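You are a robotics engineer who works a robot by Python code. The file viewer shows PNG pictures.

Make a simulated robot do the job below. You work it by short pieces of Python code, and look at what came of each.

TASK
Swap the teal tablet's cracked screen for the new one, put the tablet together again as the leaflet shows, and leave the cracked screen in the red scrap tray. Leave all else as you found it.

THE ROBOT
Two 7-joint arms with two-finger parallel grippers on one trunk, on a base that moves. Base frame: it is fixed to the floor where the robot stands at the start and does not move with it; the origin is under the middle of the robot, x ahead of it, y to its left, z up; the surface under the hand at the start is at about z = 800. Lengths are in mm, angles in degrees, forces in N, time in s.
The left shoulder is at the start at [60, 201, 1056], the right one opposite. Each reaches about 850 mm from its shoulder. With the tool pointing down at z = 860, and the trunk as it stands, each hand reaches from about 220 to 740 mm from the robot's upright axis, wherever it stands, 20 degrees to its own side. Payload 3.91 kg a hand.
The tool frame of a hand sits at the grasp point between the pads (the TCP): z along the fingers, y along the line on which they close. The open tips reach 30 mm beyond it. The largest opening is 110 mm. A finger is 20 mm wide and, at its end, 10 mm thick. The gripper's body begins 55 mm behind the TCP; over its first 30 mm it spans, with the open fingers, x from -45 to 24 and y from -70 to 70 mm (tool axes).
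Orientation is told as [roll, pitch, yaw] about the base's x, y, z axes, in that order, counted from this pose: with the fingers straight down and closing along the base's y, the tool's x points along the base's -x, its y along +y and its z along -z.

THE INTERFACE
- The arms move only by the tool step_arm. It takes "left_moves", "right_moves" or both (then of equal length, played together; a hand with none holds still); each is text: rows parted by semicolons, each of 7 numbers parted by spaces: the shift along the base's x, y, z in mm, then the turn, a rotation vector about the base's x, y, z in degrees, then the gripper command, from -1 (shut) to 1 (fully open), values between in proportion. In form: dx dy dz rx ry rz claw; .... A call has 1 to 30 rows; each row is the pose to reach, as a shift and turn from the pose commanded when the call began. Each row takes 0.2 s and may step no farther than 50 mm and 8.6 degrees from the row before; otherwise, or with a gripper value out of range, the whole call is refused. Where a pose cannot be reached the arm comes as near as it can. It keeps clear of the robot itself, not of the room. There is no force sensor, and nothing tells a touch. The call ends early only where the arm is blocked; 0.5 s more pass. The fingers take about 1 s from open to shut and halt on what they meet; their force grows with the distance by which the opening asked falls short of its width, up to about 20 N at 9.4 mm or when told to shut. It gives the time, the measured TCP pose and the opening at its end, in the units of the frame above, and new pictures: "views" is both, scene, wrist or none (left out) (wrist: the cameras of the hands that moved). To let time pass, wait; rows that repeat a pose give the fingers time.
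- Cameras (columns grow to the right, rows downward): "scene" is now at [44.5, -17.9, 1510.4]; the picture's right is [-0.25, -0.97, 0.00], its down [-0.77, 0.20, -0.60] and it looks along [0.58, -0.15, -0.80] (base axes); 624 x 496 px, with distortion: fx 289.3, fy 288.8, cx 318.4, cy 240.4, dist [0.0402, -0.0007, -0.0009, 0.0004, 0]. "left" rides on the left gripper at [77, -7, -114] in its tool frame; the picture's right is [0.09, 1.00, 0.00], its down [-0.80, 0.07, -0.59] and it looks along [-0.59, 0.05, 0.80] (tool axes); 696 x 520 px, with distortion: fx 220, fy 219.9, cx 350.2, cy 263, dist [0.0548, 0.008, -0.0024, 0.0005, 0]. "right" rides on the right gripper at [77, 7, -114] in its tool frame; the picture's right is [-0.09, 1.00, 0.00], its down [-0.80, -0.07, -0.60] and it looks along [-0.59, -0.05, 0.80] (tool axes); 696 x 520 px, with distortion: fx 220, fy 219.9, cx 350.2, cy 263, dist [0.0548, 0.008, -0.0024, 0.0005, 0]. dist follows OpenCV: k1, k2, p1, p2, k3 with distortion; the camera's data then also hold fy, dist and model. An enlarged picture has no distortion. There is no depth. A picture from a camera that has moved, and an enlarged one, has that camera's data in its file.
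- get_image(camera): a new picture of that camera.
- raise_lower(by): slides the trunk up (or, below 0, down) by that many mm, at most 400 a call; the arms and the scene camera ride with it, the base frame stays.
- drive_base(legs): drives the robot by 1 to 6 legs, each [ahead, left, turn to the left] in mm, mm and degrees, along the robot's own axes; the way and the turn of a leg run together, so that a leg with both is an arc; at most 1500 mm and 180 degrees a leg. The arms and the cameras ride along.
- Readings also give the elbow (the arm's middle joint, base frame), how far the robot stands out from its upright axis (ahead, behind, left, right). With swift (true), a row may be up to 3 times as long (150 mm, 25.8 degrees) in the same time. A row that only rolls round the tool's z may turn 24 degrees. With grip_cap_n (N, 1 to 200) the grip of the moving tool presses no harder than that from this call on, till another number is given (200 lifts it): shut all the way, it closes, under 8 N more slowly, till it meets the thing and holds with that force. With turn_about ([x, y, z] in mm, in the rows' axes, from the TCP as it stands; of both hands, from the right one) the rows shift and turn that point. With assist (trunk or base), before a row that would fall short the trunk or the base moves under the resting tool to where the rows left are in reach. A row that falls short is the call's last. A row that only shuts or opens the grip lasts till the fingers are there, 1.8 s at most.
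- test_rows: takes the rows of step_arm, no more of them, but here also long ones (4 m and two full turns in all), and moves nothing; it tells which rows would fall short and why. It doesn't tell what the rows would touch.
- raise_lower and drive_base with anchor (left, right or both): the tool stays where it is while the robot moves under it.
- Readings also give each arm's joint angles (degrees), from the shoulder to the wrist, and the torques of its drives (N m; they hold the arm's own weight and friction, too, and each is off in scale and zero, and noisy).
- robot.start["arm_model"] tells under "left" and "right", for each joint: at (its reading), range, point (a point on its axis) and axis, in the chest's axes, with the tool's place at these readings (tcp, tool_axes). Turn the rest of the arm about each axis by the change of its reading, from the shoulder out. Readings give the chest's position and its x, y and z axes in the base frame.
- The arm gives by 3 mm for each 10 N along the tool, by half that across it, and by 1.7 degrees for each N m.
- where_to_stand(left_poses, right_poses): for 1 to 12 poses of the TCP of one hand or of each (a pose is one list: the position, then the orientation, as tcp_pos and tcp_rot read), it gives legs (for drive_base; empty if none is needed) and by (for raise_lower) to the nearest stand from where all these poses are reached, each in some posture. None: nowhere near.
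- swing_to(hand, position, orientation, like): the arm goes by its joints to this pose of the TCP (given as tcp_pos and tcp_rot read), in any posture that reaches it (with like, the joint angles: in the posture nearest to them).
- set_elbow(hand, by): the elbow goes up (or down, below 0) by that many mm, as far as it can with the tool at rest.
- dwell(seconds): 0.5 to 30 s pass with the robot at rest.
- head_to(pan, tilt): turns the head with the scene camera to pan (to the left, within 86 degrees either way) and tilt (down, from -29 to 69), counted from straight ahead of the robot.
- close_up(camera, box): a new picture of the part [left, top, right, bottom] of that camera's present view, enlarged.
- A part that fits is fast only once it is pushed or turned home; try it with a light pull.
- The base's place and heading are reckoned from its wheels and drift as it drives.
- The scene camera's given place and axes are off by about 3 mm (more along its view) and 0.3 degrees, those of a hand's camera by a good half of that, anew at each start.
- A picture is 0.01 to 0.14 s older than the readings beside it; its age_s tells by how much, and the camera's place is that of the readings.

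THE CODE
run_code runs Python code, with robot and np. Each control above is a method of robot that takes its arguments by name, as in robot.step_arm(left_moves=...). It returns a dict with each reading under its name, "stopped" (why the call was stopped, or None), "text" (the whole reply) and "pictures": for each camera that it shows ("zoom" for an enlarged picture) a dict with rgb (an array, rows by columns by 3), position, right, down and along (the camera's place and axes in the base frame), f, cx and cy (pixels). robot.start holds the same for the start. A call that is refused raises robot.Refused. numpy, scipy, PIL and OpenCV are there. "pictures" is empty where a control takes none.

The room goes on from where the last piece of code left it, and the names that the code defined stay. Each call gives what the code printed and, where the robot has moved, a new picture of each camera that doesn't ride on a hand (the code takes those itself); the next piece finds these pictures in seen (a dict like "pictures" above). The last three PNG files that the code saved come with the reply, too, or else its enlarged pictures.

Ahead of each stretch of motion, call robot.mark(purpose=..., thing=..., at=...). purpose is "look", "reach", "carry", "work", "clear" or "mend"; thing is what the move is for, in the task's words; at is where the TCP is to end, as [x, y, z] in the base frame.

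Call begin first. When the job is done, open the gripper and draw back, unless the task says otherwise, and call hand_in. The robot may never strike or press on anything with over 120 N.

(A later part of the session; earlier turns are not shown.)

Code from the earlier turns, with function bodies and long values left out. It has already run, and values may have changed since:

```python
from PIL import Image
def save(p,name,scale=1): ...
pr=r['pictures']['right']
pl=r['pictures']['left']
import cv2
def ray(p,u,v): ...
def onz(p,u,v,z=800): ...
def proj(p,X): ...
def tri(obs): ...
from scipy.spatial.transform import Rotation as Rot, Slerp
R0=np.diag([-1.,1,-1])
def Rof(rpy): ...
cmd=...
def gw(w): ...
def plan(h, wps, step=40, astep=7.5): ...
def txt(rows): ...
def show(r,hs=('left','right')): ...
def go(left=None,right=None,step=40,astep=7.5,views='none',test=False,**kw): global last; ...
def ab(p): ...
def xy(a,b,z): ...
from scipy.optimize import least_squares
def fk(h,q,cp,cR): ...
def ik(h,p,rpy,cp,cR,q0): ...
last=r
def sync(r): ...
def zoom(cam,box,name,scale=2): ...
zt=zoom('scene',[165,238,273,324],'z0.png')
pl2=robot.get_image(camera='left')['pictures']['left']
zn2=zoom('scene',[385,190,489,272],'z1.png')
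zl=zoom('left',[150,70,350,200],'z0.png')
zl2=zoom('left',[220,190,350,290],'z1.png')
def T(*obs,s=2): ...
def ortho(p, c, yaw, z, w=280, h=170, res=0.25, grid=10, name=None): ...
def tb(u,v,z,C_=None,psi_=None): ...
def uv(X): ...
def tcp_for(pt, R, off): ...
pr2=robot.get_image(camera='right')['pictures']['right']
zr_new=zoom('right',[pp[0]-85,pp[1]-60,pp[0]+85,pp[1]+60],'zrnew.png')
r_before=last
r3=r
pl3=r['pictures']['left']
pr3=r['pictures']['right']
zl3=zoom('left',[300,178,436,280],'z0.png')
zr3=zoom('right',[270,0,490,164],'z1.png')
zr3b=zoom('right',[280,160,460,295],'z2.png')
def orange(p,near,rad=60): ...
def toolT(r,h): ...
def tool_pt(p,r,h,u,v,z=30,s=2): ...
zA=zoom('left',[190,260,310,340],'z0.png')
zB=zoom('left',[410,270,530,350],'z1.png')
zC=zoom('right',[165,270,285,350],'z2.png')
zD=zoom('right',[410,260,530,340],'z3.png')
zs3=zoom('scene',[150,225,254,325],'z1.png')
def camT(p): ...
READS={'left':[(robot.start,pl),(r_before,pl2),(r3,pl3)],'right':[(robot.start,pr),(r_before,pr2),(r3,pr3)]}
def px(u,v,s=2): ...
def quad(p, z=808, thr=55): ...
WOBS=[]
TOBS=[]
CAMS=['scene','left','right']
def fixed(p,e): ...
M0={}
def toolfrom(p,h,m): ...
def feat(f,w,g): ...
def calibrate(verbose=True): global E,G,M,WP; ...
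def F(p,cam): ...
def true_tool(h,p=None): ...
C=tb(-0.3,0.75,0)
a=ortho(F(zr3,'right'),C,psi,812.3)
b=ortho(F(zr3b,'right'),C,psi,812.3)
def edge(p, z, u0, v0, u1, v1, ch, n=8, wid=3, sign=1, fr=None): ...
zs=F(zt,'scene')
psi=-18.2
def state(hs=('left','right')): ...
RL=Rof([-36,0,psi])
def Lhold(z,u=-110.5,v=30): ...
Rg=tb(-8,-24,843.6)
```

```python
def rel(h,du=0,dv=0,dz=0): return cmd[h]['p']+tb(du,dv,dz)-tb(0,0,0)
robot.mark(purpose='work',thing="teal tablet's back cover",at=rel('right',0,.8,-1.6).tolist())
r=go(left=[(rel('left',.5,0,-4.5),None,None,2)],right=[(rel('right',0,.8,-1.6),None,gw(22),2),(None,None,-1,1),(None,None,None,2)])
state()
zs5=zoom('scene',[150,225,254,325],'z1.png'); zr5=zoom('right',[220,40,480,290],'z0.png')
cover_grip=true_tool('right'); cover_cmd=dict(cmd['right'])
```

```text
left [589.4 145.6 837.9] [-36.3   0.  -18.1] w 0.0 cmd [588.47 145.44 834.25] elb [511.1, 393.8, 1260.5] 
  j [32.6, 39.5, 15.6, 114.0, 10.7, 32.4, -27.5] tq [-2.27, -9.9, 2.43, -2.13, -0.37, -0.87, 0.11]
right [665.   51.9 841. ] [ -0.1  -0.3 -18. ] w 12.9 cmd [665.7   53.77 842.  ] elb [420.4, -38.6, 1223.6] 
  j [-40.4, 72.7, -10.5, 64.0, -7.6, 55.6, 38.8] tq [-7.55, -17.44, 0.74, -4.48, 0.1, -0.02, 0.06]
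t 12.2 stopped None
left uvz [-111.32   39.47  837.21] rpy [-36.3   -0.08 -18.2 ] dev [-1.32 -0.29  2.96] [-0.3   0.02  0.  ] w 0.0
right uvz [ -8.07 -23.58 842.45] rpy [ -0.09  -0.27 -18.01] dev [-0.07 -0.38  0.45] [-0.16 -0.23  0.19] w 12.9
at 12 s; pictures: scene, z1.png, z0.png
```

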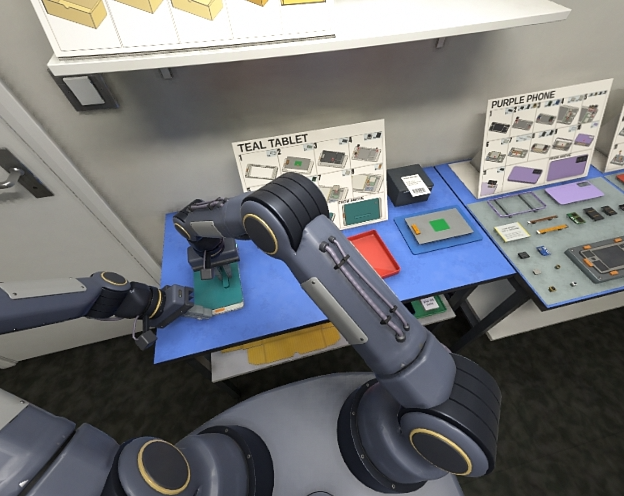

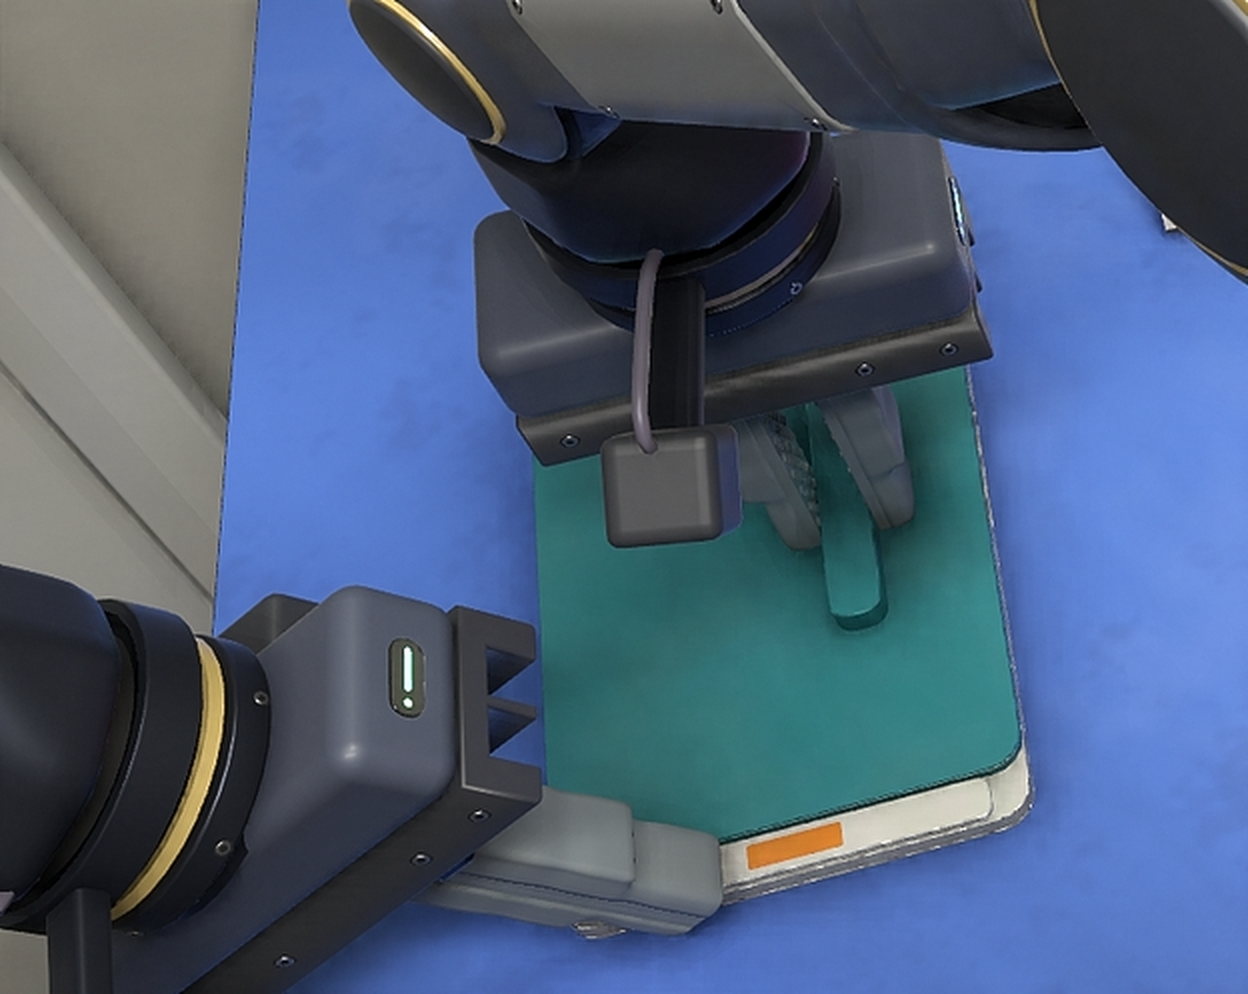

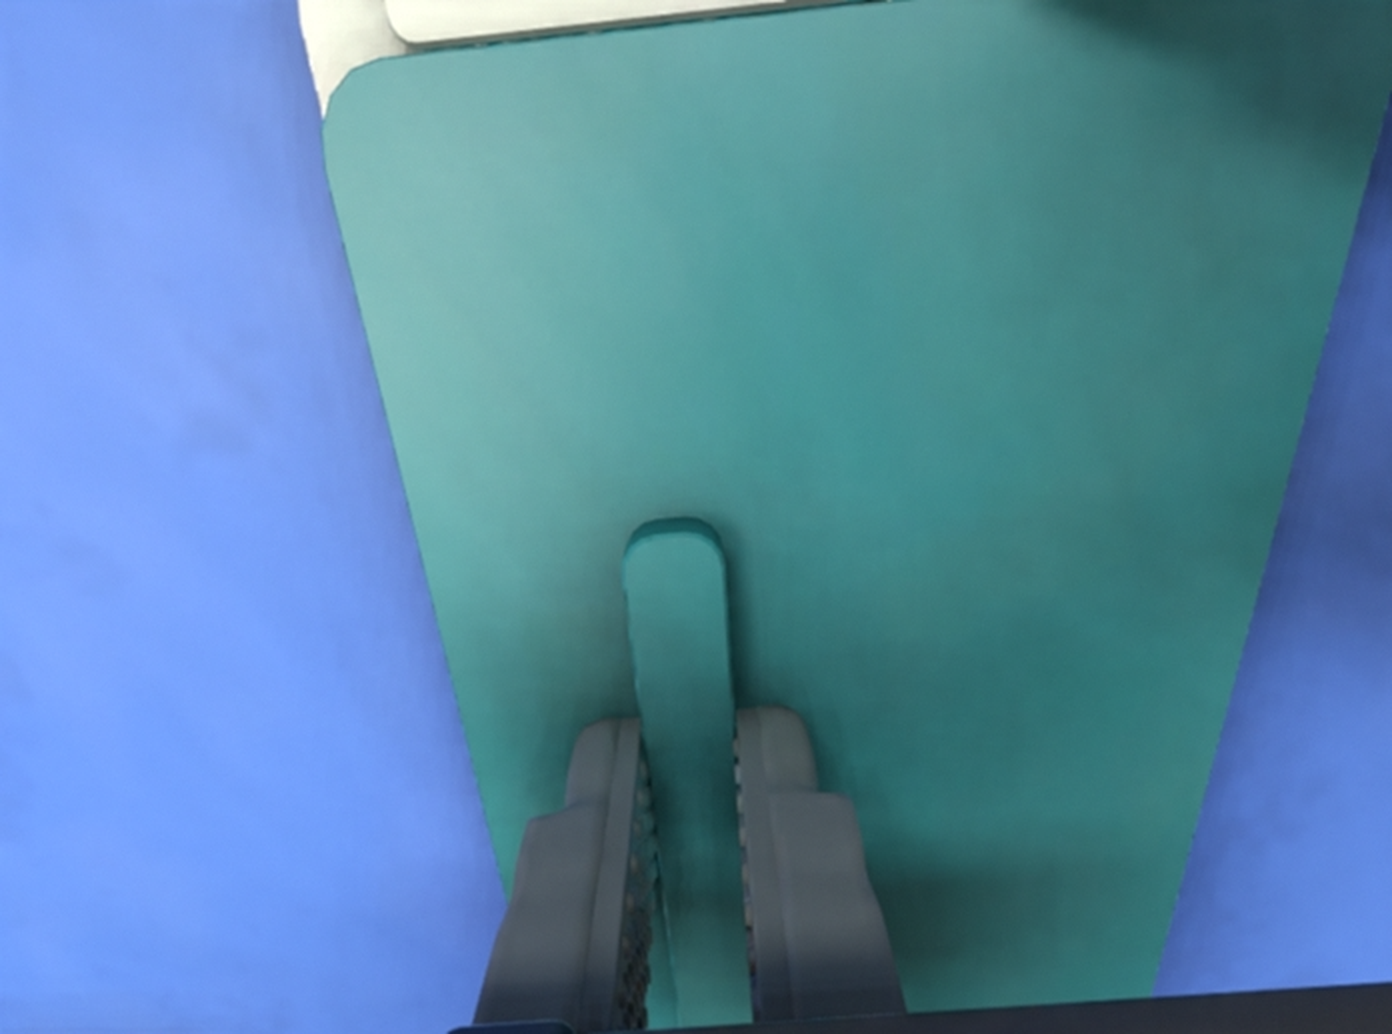

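```python
robot.mark(purpose='work',thing="teal tablet's back cover",at=rel('right',0,0,7).tolist())
r=go(left=[(rel('left',0,0,-2),None,None,1)],right=[(rel('right',0,0,.5),None,None,1),(rel('right',0,0,7),None,None,4)])
state()
zs6=zoom('scene',[150,225,254,325],'z1.png'); zr6=zoom('right',[220,40,480,290],'z0.png'); zl6=zoom('left',[240,170,440,290],'z2.png')
```

```text
left [589.1 145.6 837.5] [-36.3   0.1 -18.3] w 0.0 cmd [588.47 145.44 832.25] elb [514.3, 394.7, 1264.0] 
  j [32.7, 39.6, 15.7, 114.0, 10.7, 32.3, -27.6] tq [-2.24, -8.37, 1.51, -3.0, -0.32, -1.53, 0.11]
right [663.   52.3 846.5] [ -0.1  -0.7 -17.9] w 12.9 cmd [665.7   53.77 849.  ] elb [420.8, -38.0, 1224.3] 
  j [-40.8, 71.9, -10.7, 64.8, -7.7, 55.3, 39.1] tq [-7.7, -20.42, 0.74, -6.63, 0.25, 0.48, -0.1]
t 13.7 stopped None
left uvz [-110.2    40.77  837.22] rpy [-36.36  -0.11 -18.3 ] dev [-0.2   1.01  4.97] [-0.38  0.01 -0.1 ] w 0.0
right uvz [ -8.4  -23.48 847.75] rpy [ -0.08  -0.71 -18.06] dev [-0.4  -0.28 -1.25] [-0.3  -0.65  0.14] w 12.9
at 14 s; pictures: scene, z1.png, z0.png, z2.png
```

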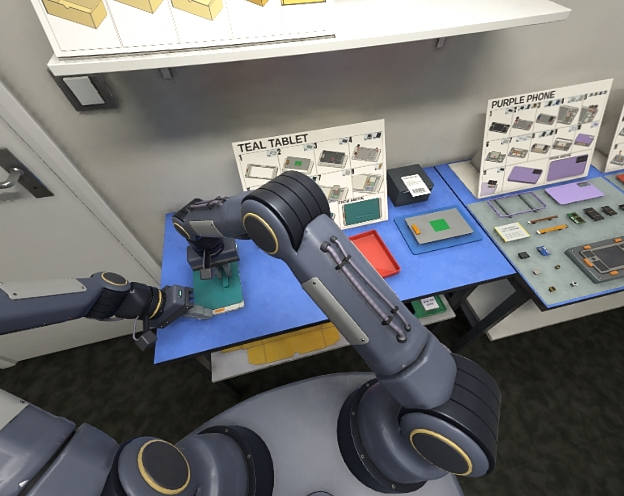

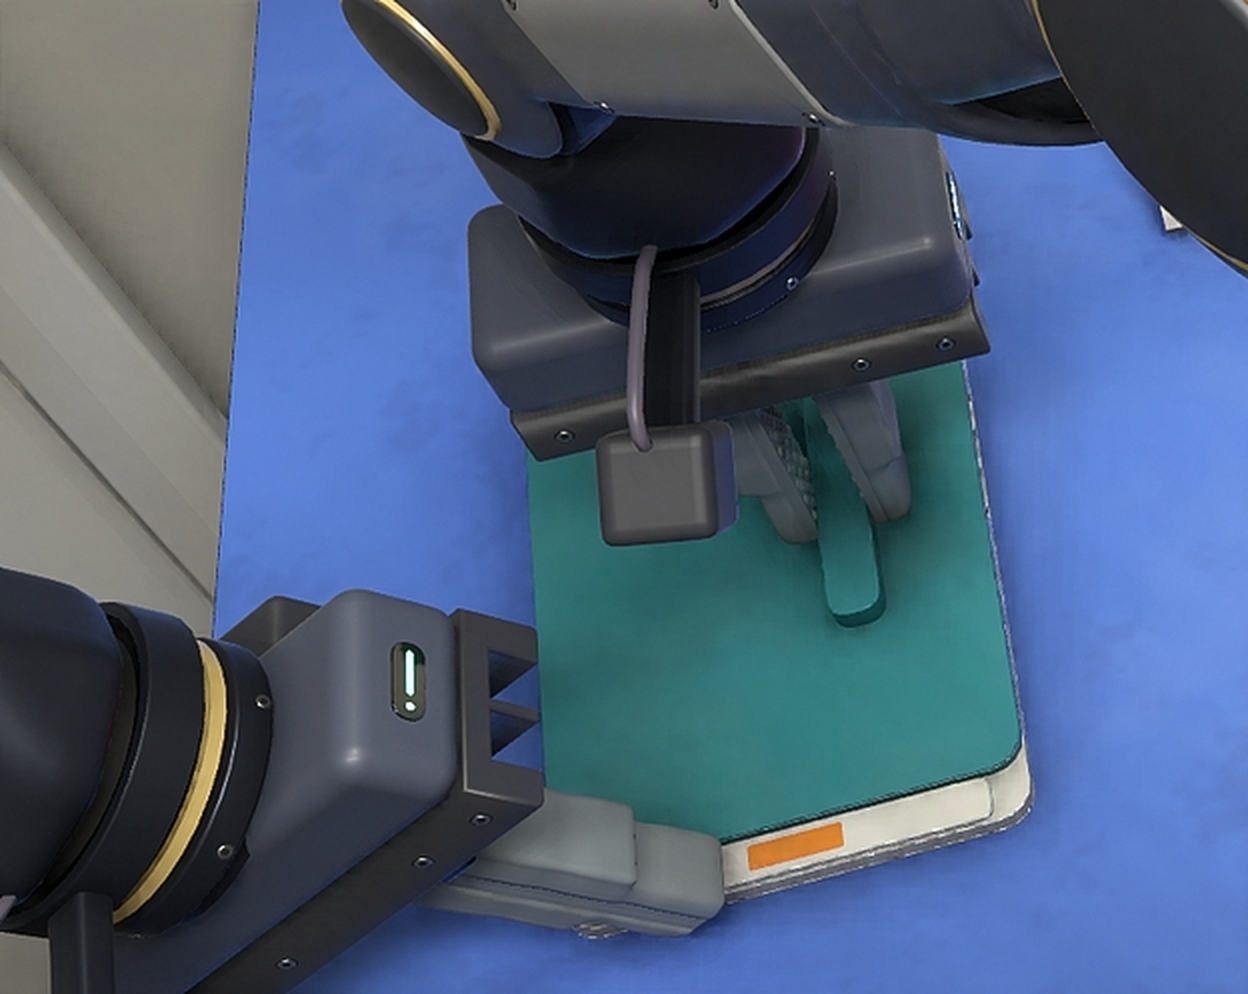

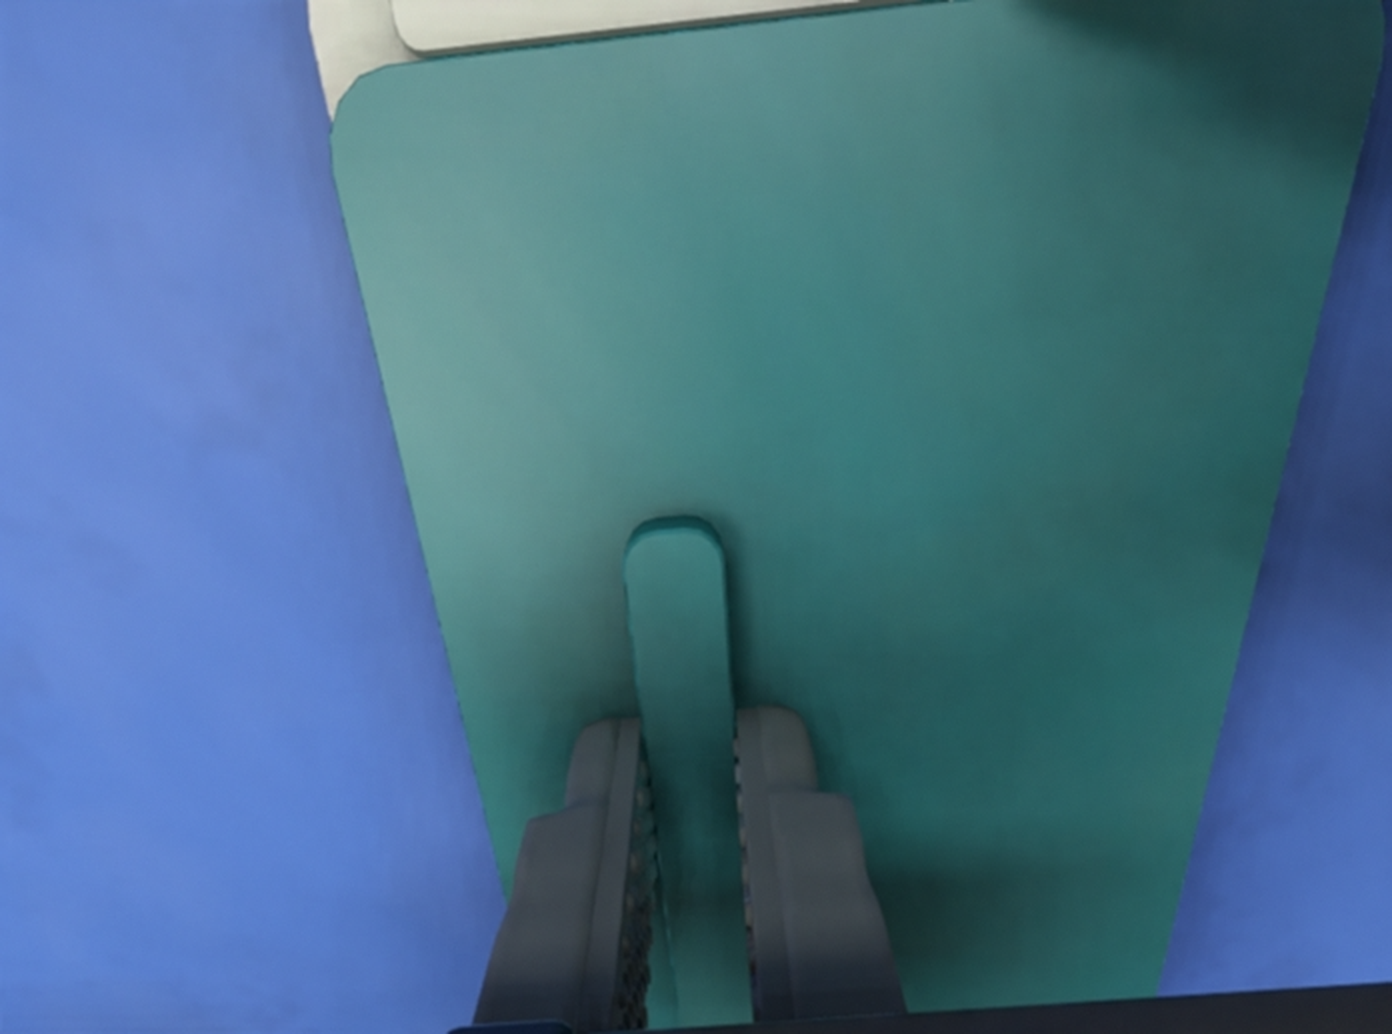

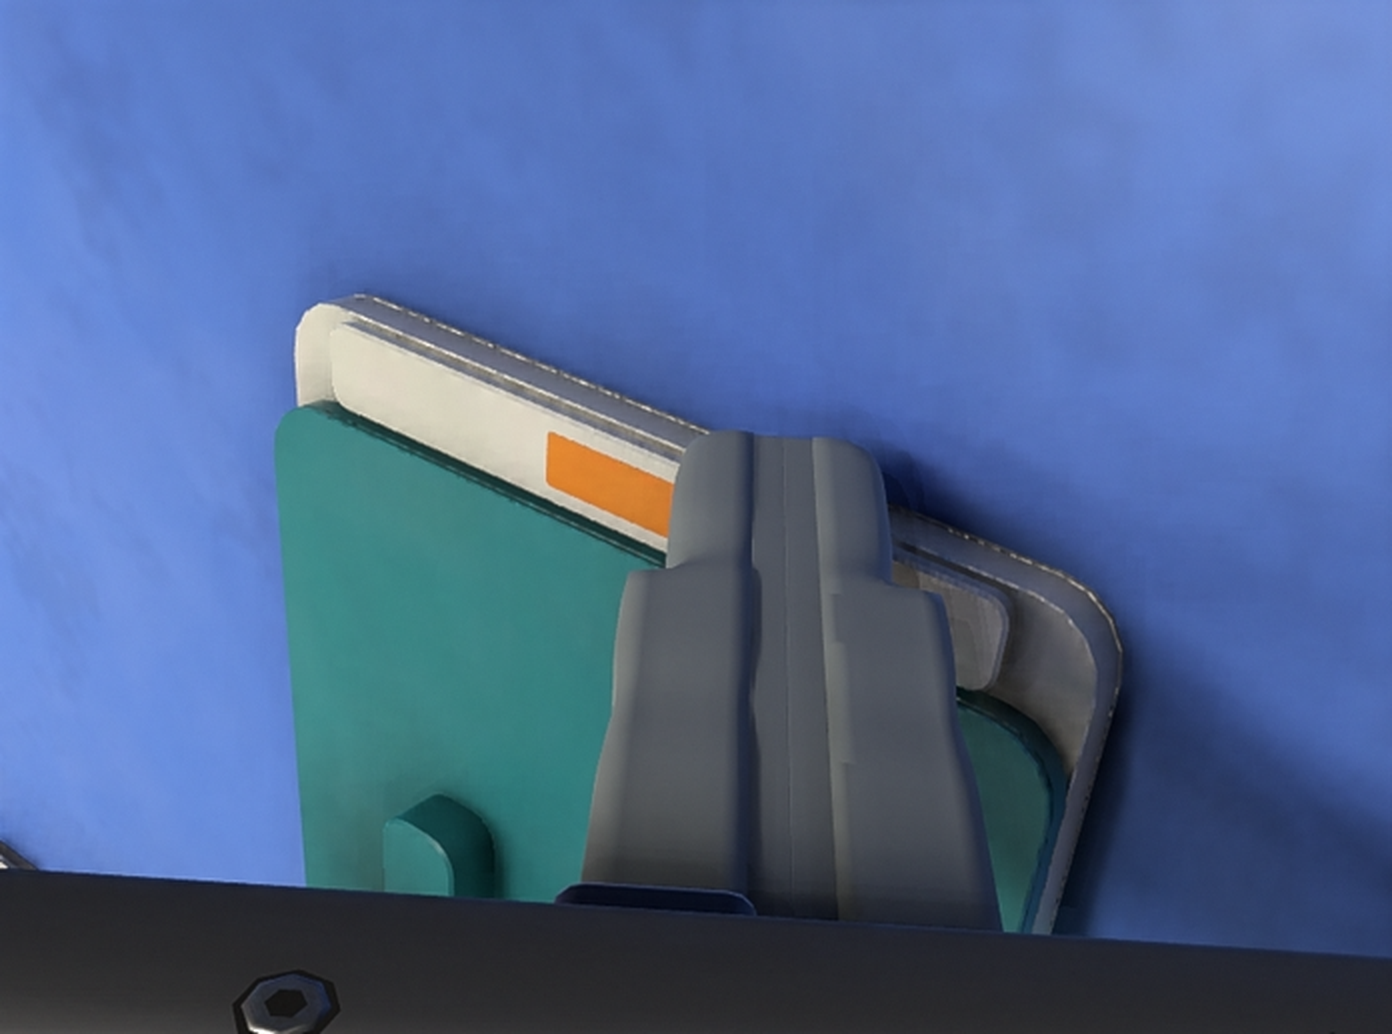

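```python
W=Image.new('RGB',(1400,1000))
for i,z in enumerate((zs5,zs6)):
    W.paste(Image.fromarray(ortho(F(z,'scene'),tb(-25,-58,0),psi,808,w=200,h=34,res=1/7.)),(0,250*i))
for i,z in enumerate((zs5,zs6)):
    W.paste(Image.fromarray(ortho(F(z,'scene'),tb(-25,58,0),psi,808,w=200,h=34,res=1/7.)),(0,500+250*i))
W.save('z0.png')
zr6b=zoom('right',[270,200,500,300],'z1.png')
```

```text
at 14 s; pictures: z0.png, z1.png
```

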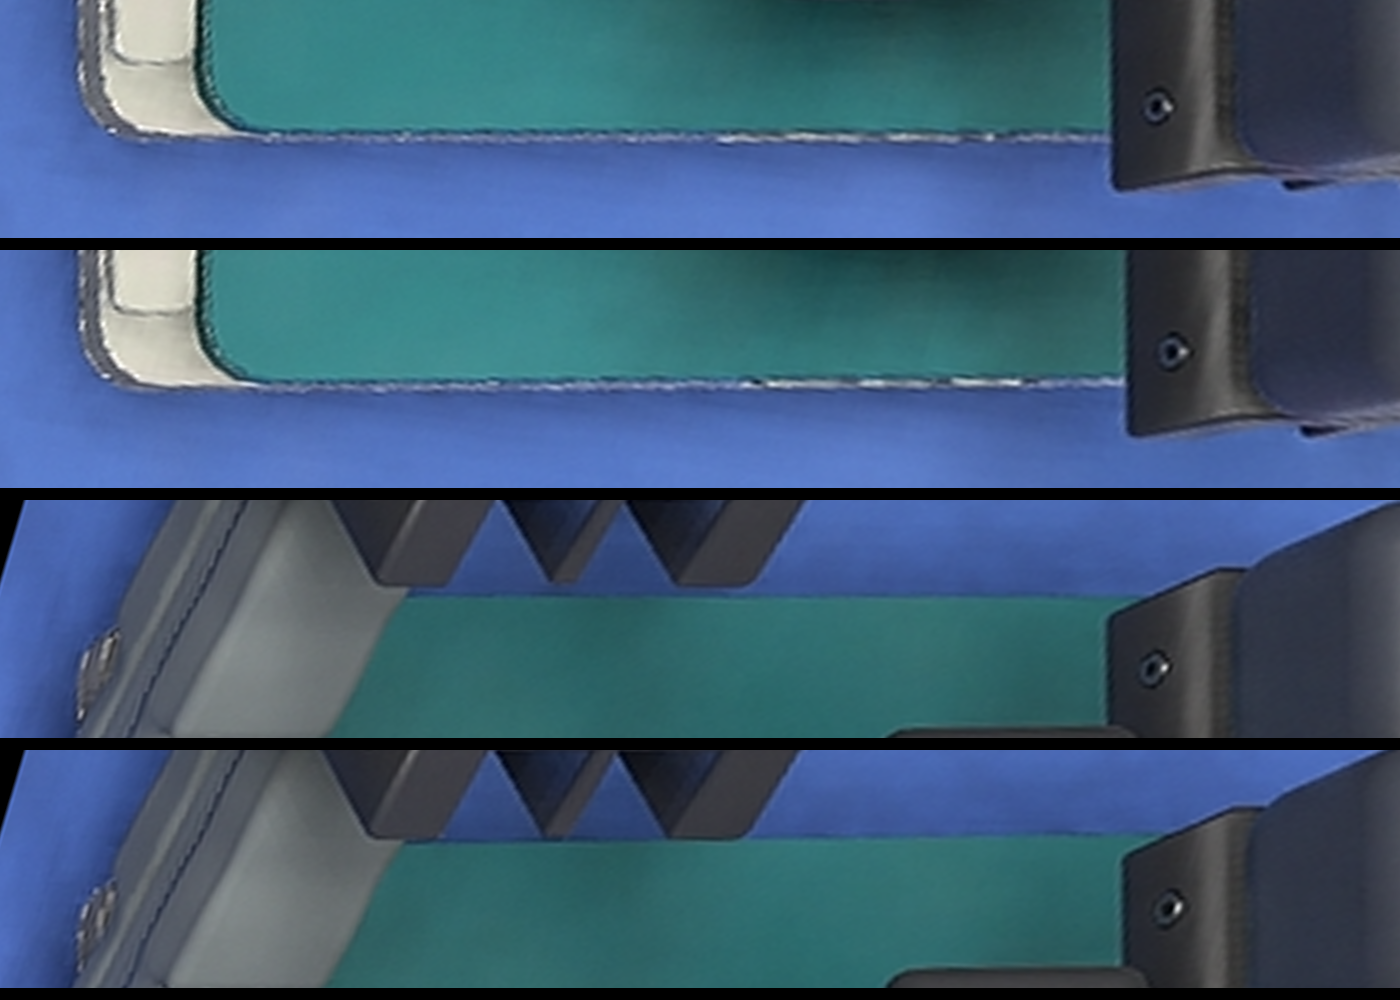

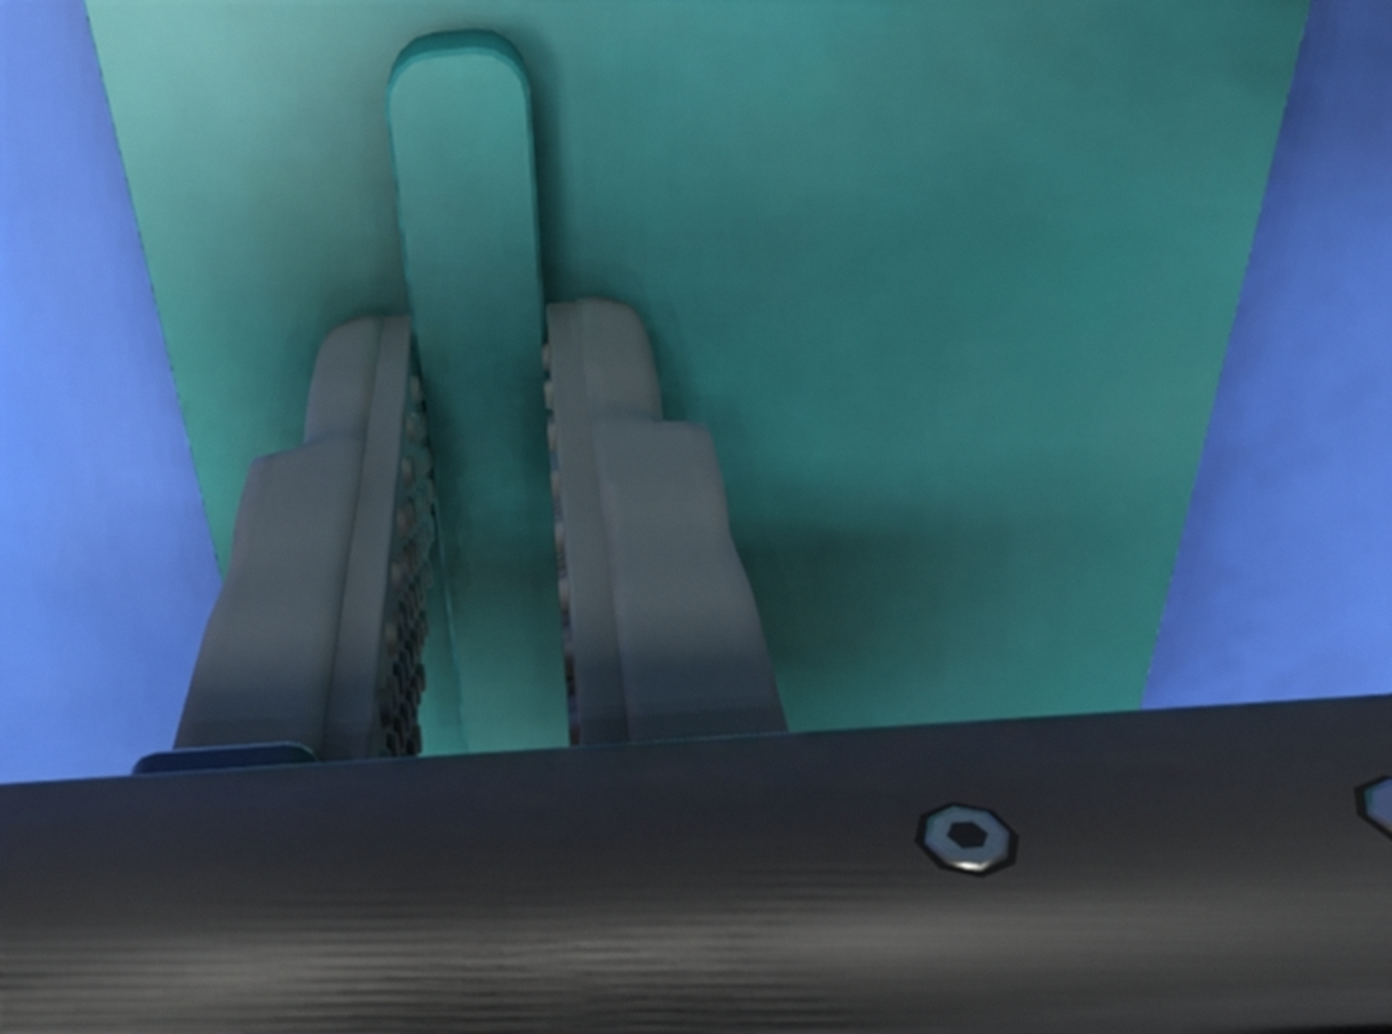

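```python
def pitched(h,deg,piv_off=[0,0,27],du=0,dv=0,dz=0,roll=0):
    R=cmd[h]['R']; piv=cmd[h]['p']+R.as_matrix()@R0@np.array(piv_off,float)+tb(du,dv,dz)-tb(0,0,0)
    Q=Rot.from_rotvec((tb(0,1,0)-tb(0,0,0))*deg+(tb(1,0,0)-tb(0,0,0))*roll,degrees=True)*R
    return tcp_for(piv,Q,piv_off),Q
p_,Q_=pitched('right',3.0)
robot.mark(purpose='work',thing="teal tablet's back cover",at=p_.tolist())
r=go(left=[(rel('left',1.0,-.5,-5),None,None,3)],right=[(None,None,None,1),(p_,Q_,None,4)])
state()
zs7=zoom('scene',[150,225,254,325],'z1.png'); zr7=zoom('right',[220,40,480,290],'z0.png'); zl7=zoom('left',[240,170,440,290],'z2.png')
```

```text
left [588.9 142.7 841.2] [-37.1  -0.1 -18.6] w 10.7 cmd [589.27 144.65 827.25] elb [511.3, 398.0, 1260.9] 
  j [33.1, 39.3, 16.5, 113.9, 11.2, 33.2, -28.0] tq [-0.01, -10.96, -0.62, -3.01, -0.7, -1.19, 0.29]
right [666.6  54.4 846.6] [  0.1   1.6 -18.1] w 12.9 cmd [667.04  53.32 848.96] elb [424.0, -41.6, 1221.7] 
  j [-39.8, 72.9, -9.8, 62.2, -6.9, 58.4, 38.2] tq [-5.87, -19.56, -0.72, -4.73, -0.64, 0.74, -0.21]
t 15.0 stopped stopped in row 5 (left hand): the arm was blocked; the commanded pose is now the measured one
t: 15.0
left_tcp_pos: [588.9, 142.7, 841.2]
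left_tcp_rot: [-37.1, -0.1, -18.6]
left_width: 10.7
left_joint angles: [33.1, 39.3, 16.5, 113.9, 11.2, 33.2, -28.0]
left_joint torques: [-0.01, -10.96, -0.62, -3.01, -0.7, -1.19, 0.29]
left_elbow: [511.3, 398.0, 1260.9]
right_tcp_pos: [666.6, 54.4, 846.6]
right_tcp_rot: [0.1, 1.6, -18.1]
right_width: 12.9
right_joint angles: [-39.8, 72.9, -9.8, 62.2, -6.9, 58.4, 38.2]
right_joint torques: [-5.87, -19.56, -0.72, -4.73, -0.64, 0.74, -0.21]
right_elbow: [424.0, -41.6, 1221.7]
left joints allow a turn about the tool's z of: [210.0, -240.0]
right joints allow a turn about the tool's z of: [160.0, -230.0]
trunk travel left (down, up): [-501.0, 89.0]
robot x, y, heading: [145.8, 101.0, -20.3]
stands out: [564.0, 287.0, 477.0, 298.0]
chest position: [151.8, 104.6, 1056.3]
chest axes: [[0.9379, -0.3469, -0.0018], [0.3469, 0.9379, -0.0008], [0.002, 0.0001, 1.0]]
head pan, tilt: [-14.6, 53.1]
stopped in row 5 (left hand): the arm was blocked; the commanded pose is now the measured one
left uvz [-109.     41.27  839.41] rpy [-36.84  -0.31 -18.35] dev [-0.    2.   12.16] [-0.89 -0.03 -0.15] w 10.7
right uvz [ -6.5  -23.15 847.98] rpy [  0.02   1.56 -18.01] dev [ 0.09  0.05 -0.98] [-0.43 -1.38  0.19] w 12.9
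at 15 s; pictures: scene, z1.png, z0.png, z2.png
```

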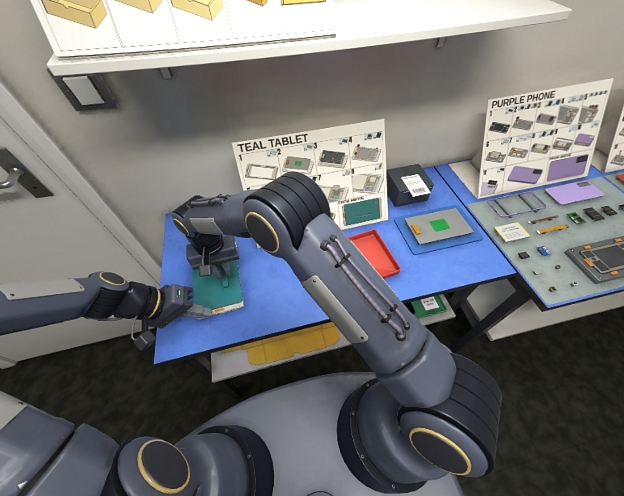

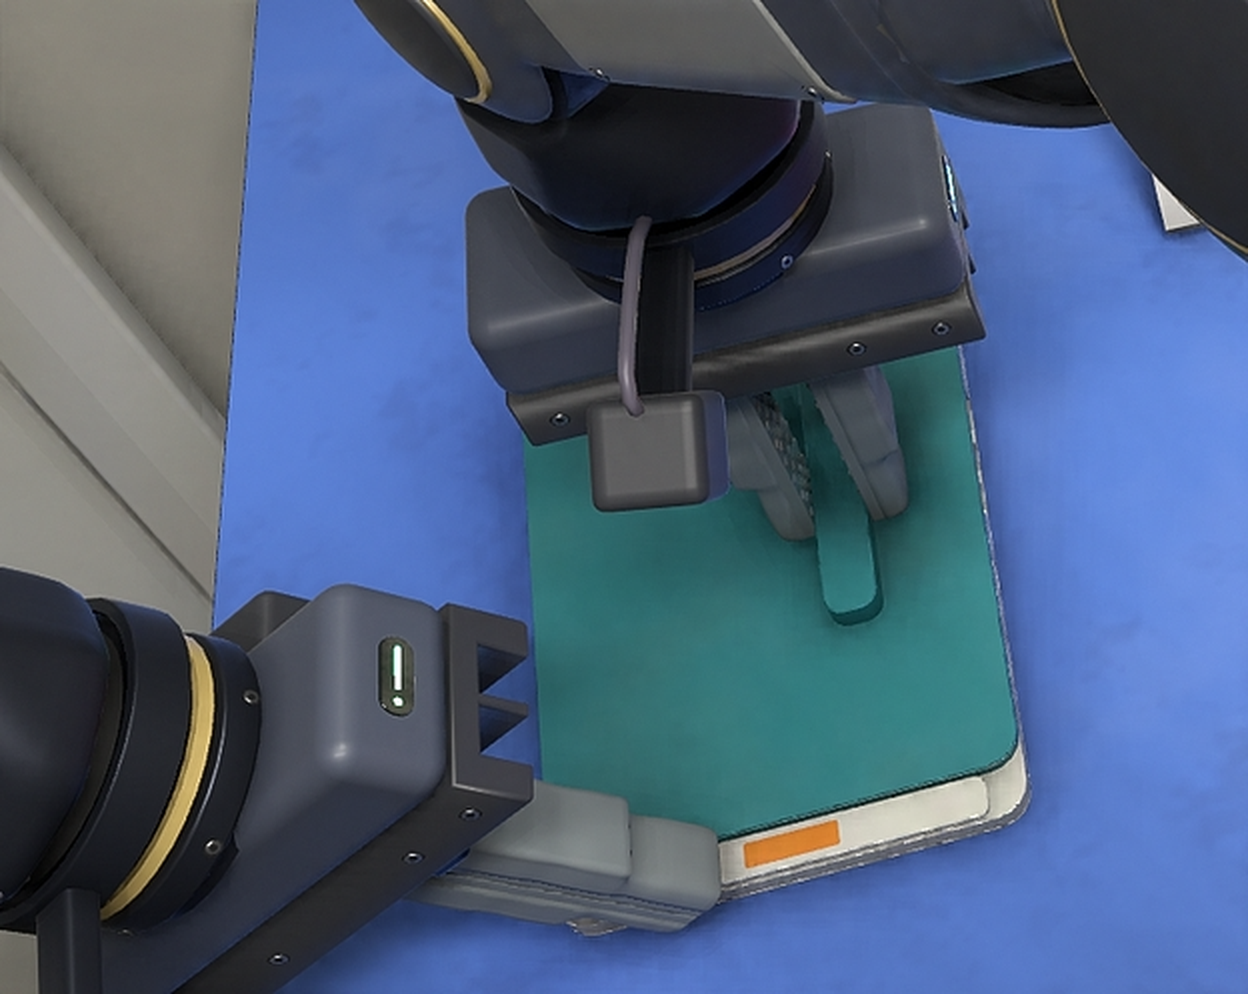

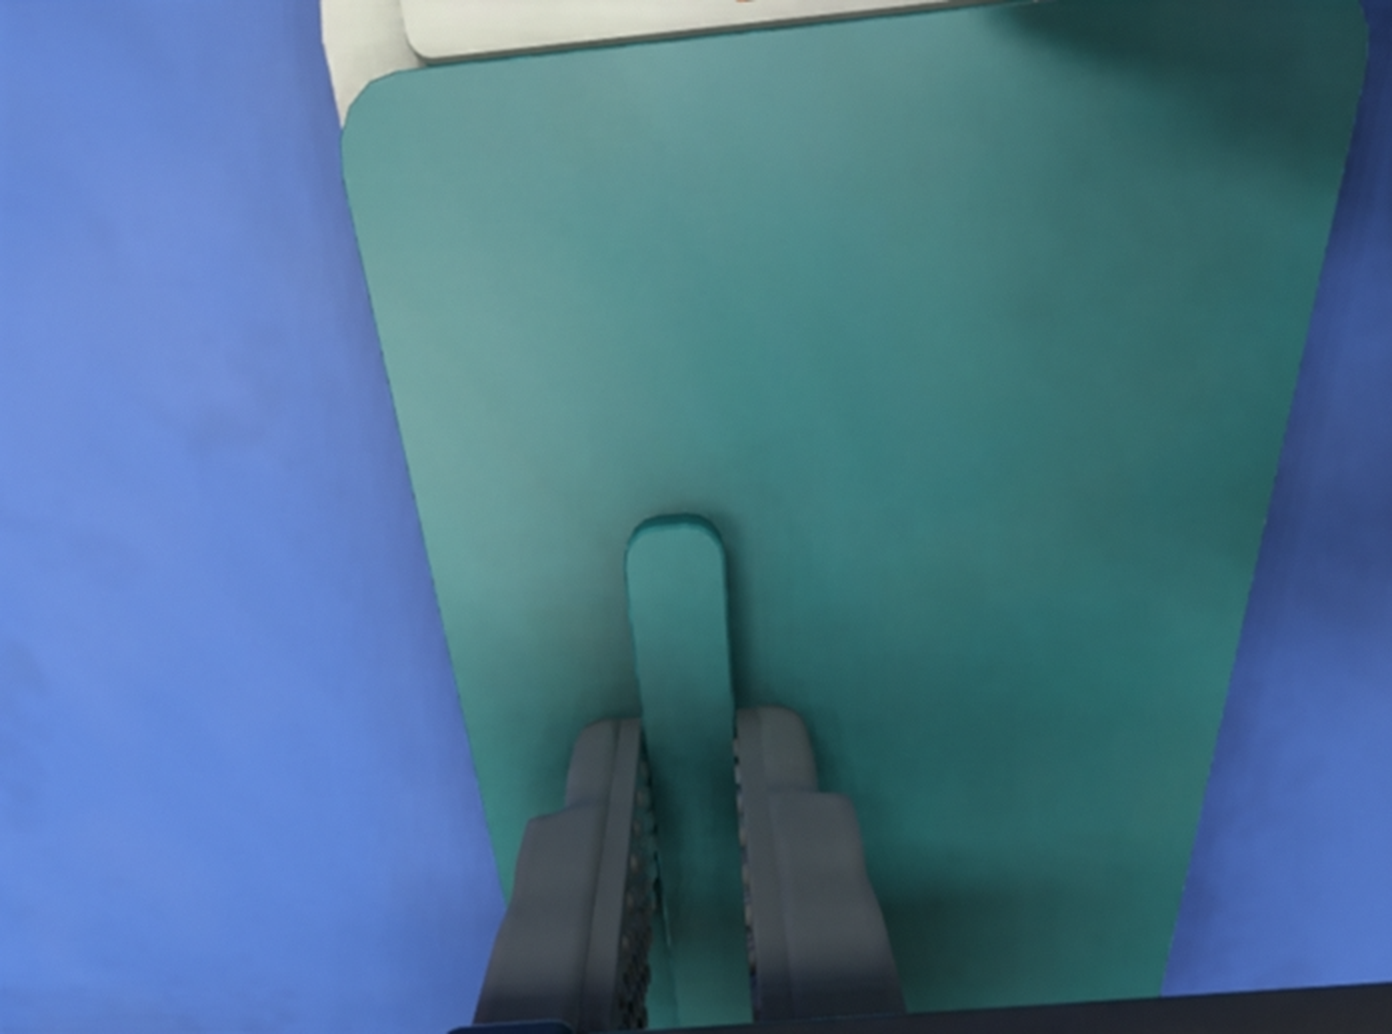

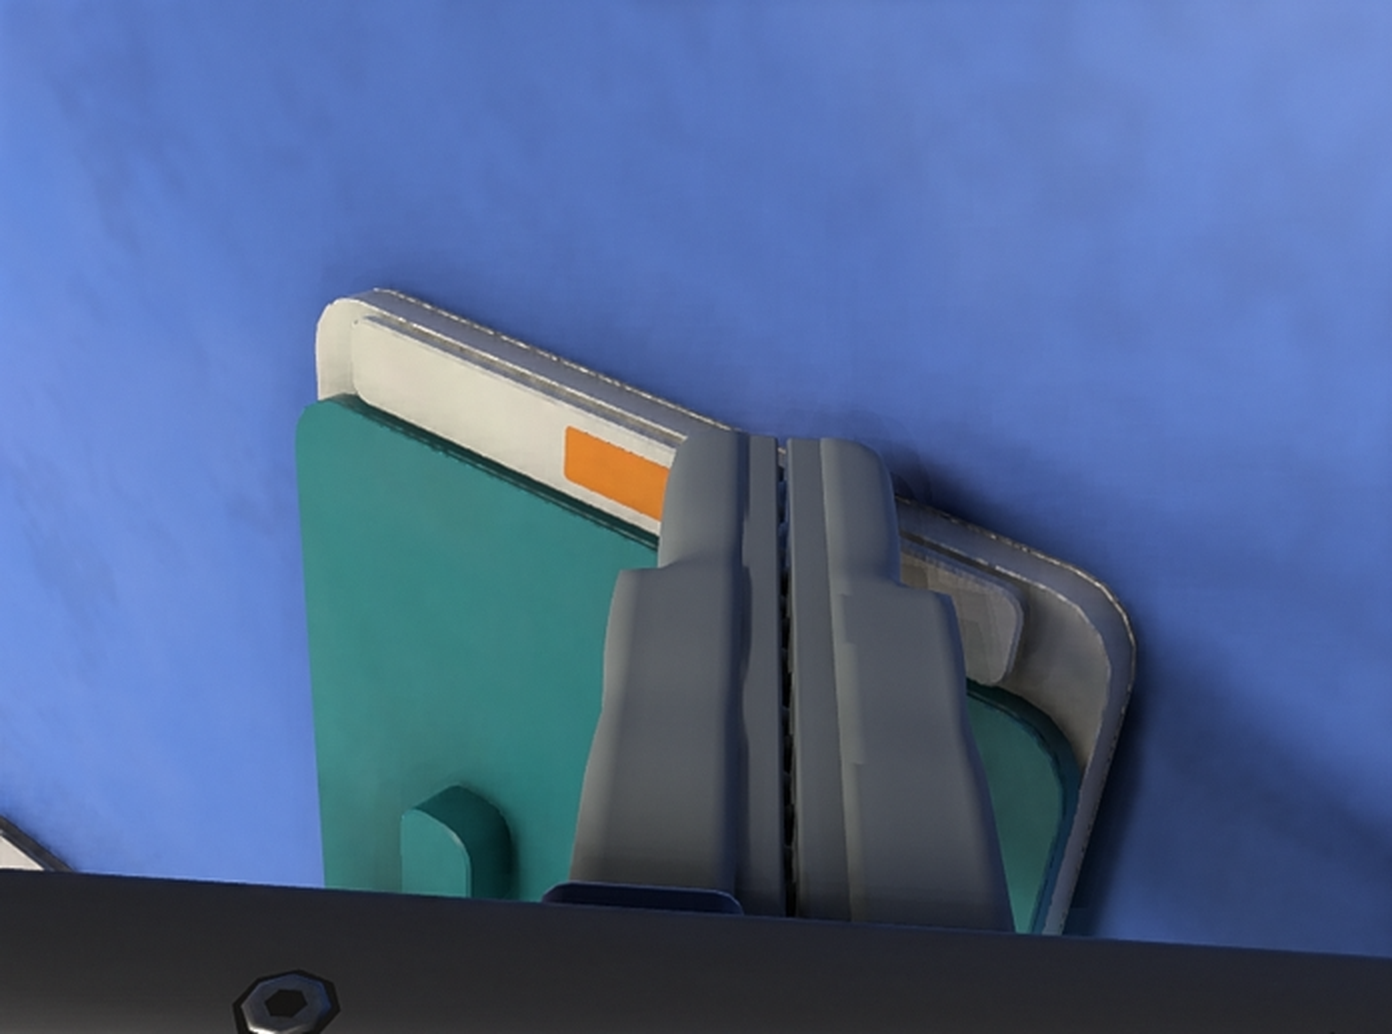

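```python
r=robot.get_image(camera='left'); print(r.keys()); print(r['text'])
zl8=zoom('left',[240,170,440,290],'z2.png')
```

```text
dict_keys(['stopped', 'text', 'taken', 'pictures'])
taken
at 15 s; pictures: z2.png
```

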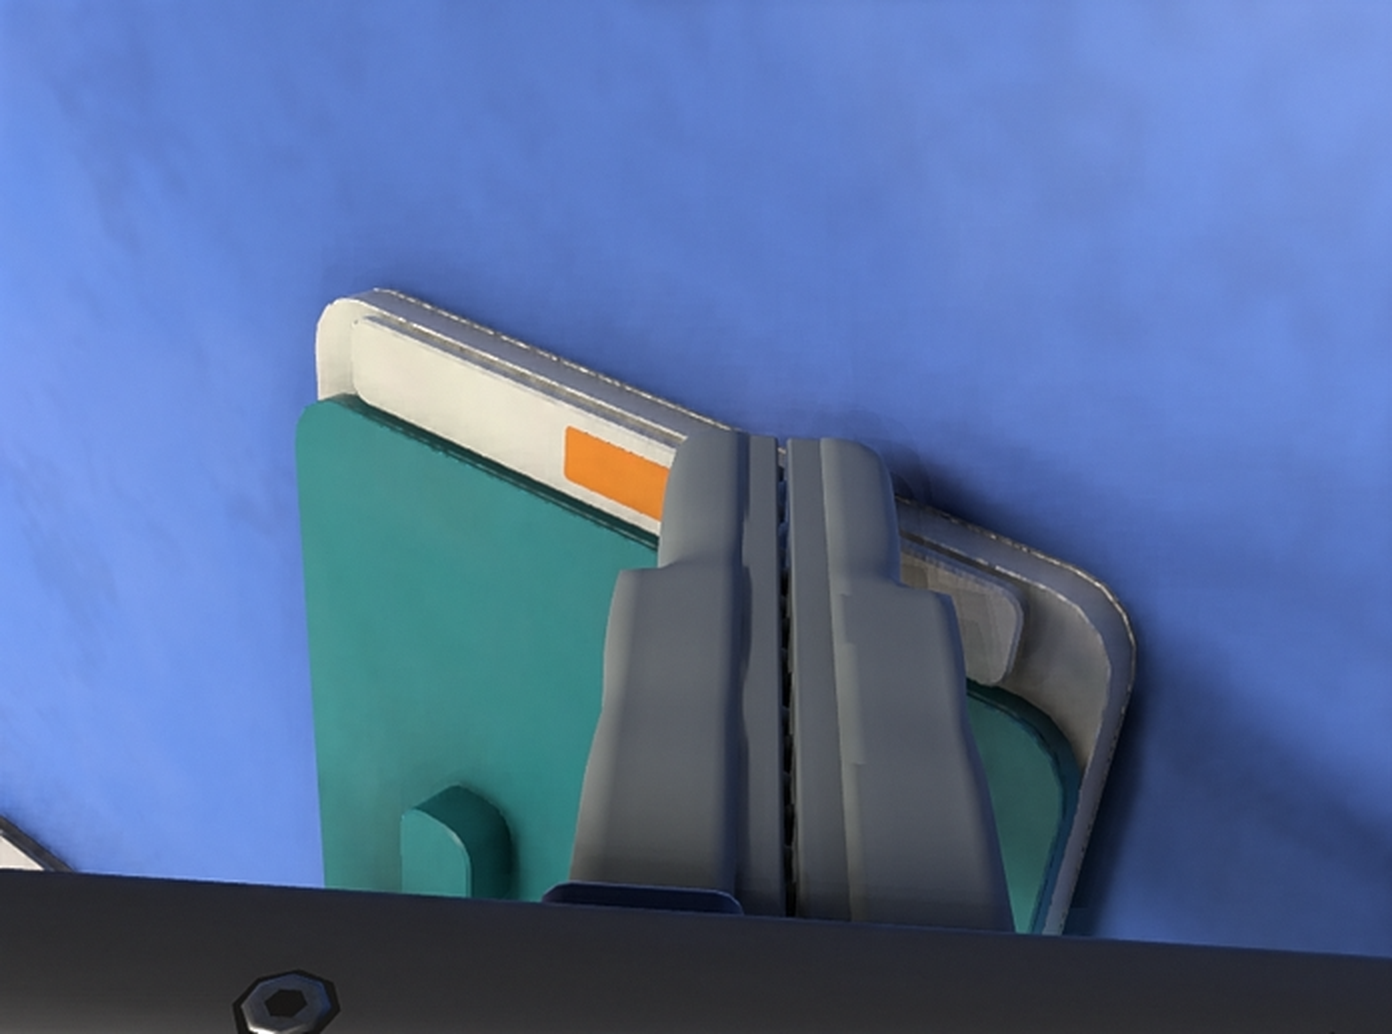

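```python
for h in cmd: cmd[h]['p'],cmd[h]['R']=true_tool(h)
Rg=tb(.8,-23.3,844)
robot.mark(purpose='mend',thing="teal tablet's back cover",at=Rg.tolist())
wp=[(tb(-7,-23.3,843),[0,0,psi],-1,2),(None,None,gw(28),1),(tb(-5,-23.3,858),None,gw(45),1),(tb(0,-23.3,862),[0,0,psi+60],1,7),(tb(.8,-23.3,857),[0,0,psi+90],1,4),(Rg,None,None,2)]
go(right=wp,astep=8.59,test=True)
r=go(right=wp,astep=8.59)
state()
zs8=zoom('scene',[150,225,254,325],'z1.png'); zr8=zoom('right',[170,100,540,300],'z0.png')
```

```text
every row is in reach
right [672.6  50.4 842.9] [ 0.2 -0.2 71.7] w 109.7 cmd [674.03  50.92 844.  ] elb [437.7, -88.4, 1204.7] 
  j [-30.6, 73.3, 7.6, 61.7, -27.6, 60.0, -41.3] tq [-7.63, -18.71, 1.93, -3.79, 0.01, 0.18, 0.01]
t 19.4 stopped None
left uvz [-108.7    41.15  838.36] rpy [-36.82  -0.14 -18.27] dev [ 0.27 -0.31 -0.62] [0.1  0.08 0.06] w 0.1
right uvz [  0.02 -25.07 843.45] rpy [ 0.26 -0.21 71.7 ] dev [-0.78 -1.77 -0.55] [ 0.28  0.18 -0.1 ] w 109.7
at 19 s; pictures: scene, z1.png, z0.png
```

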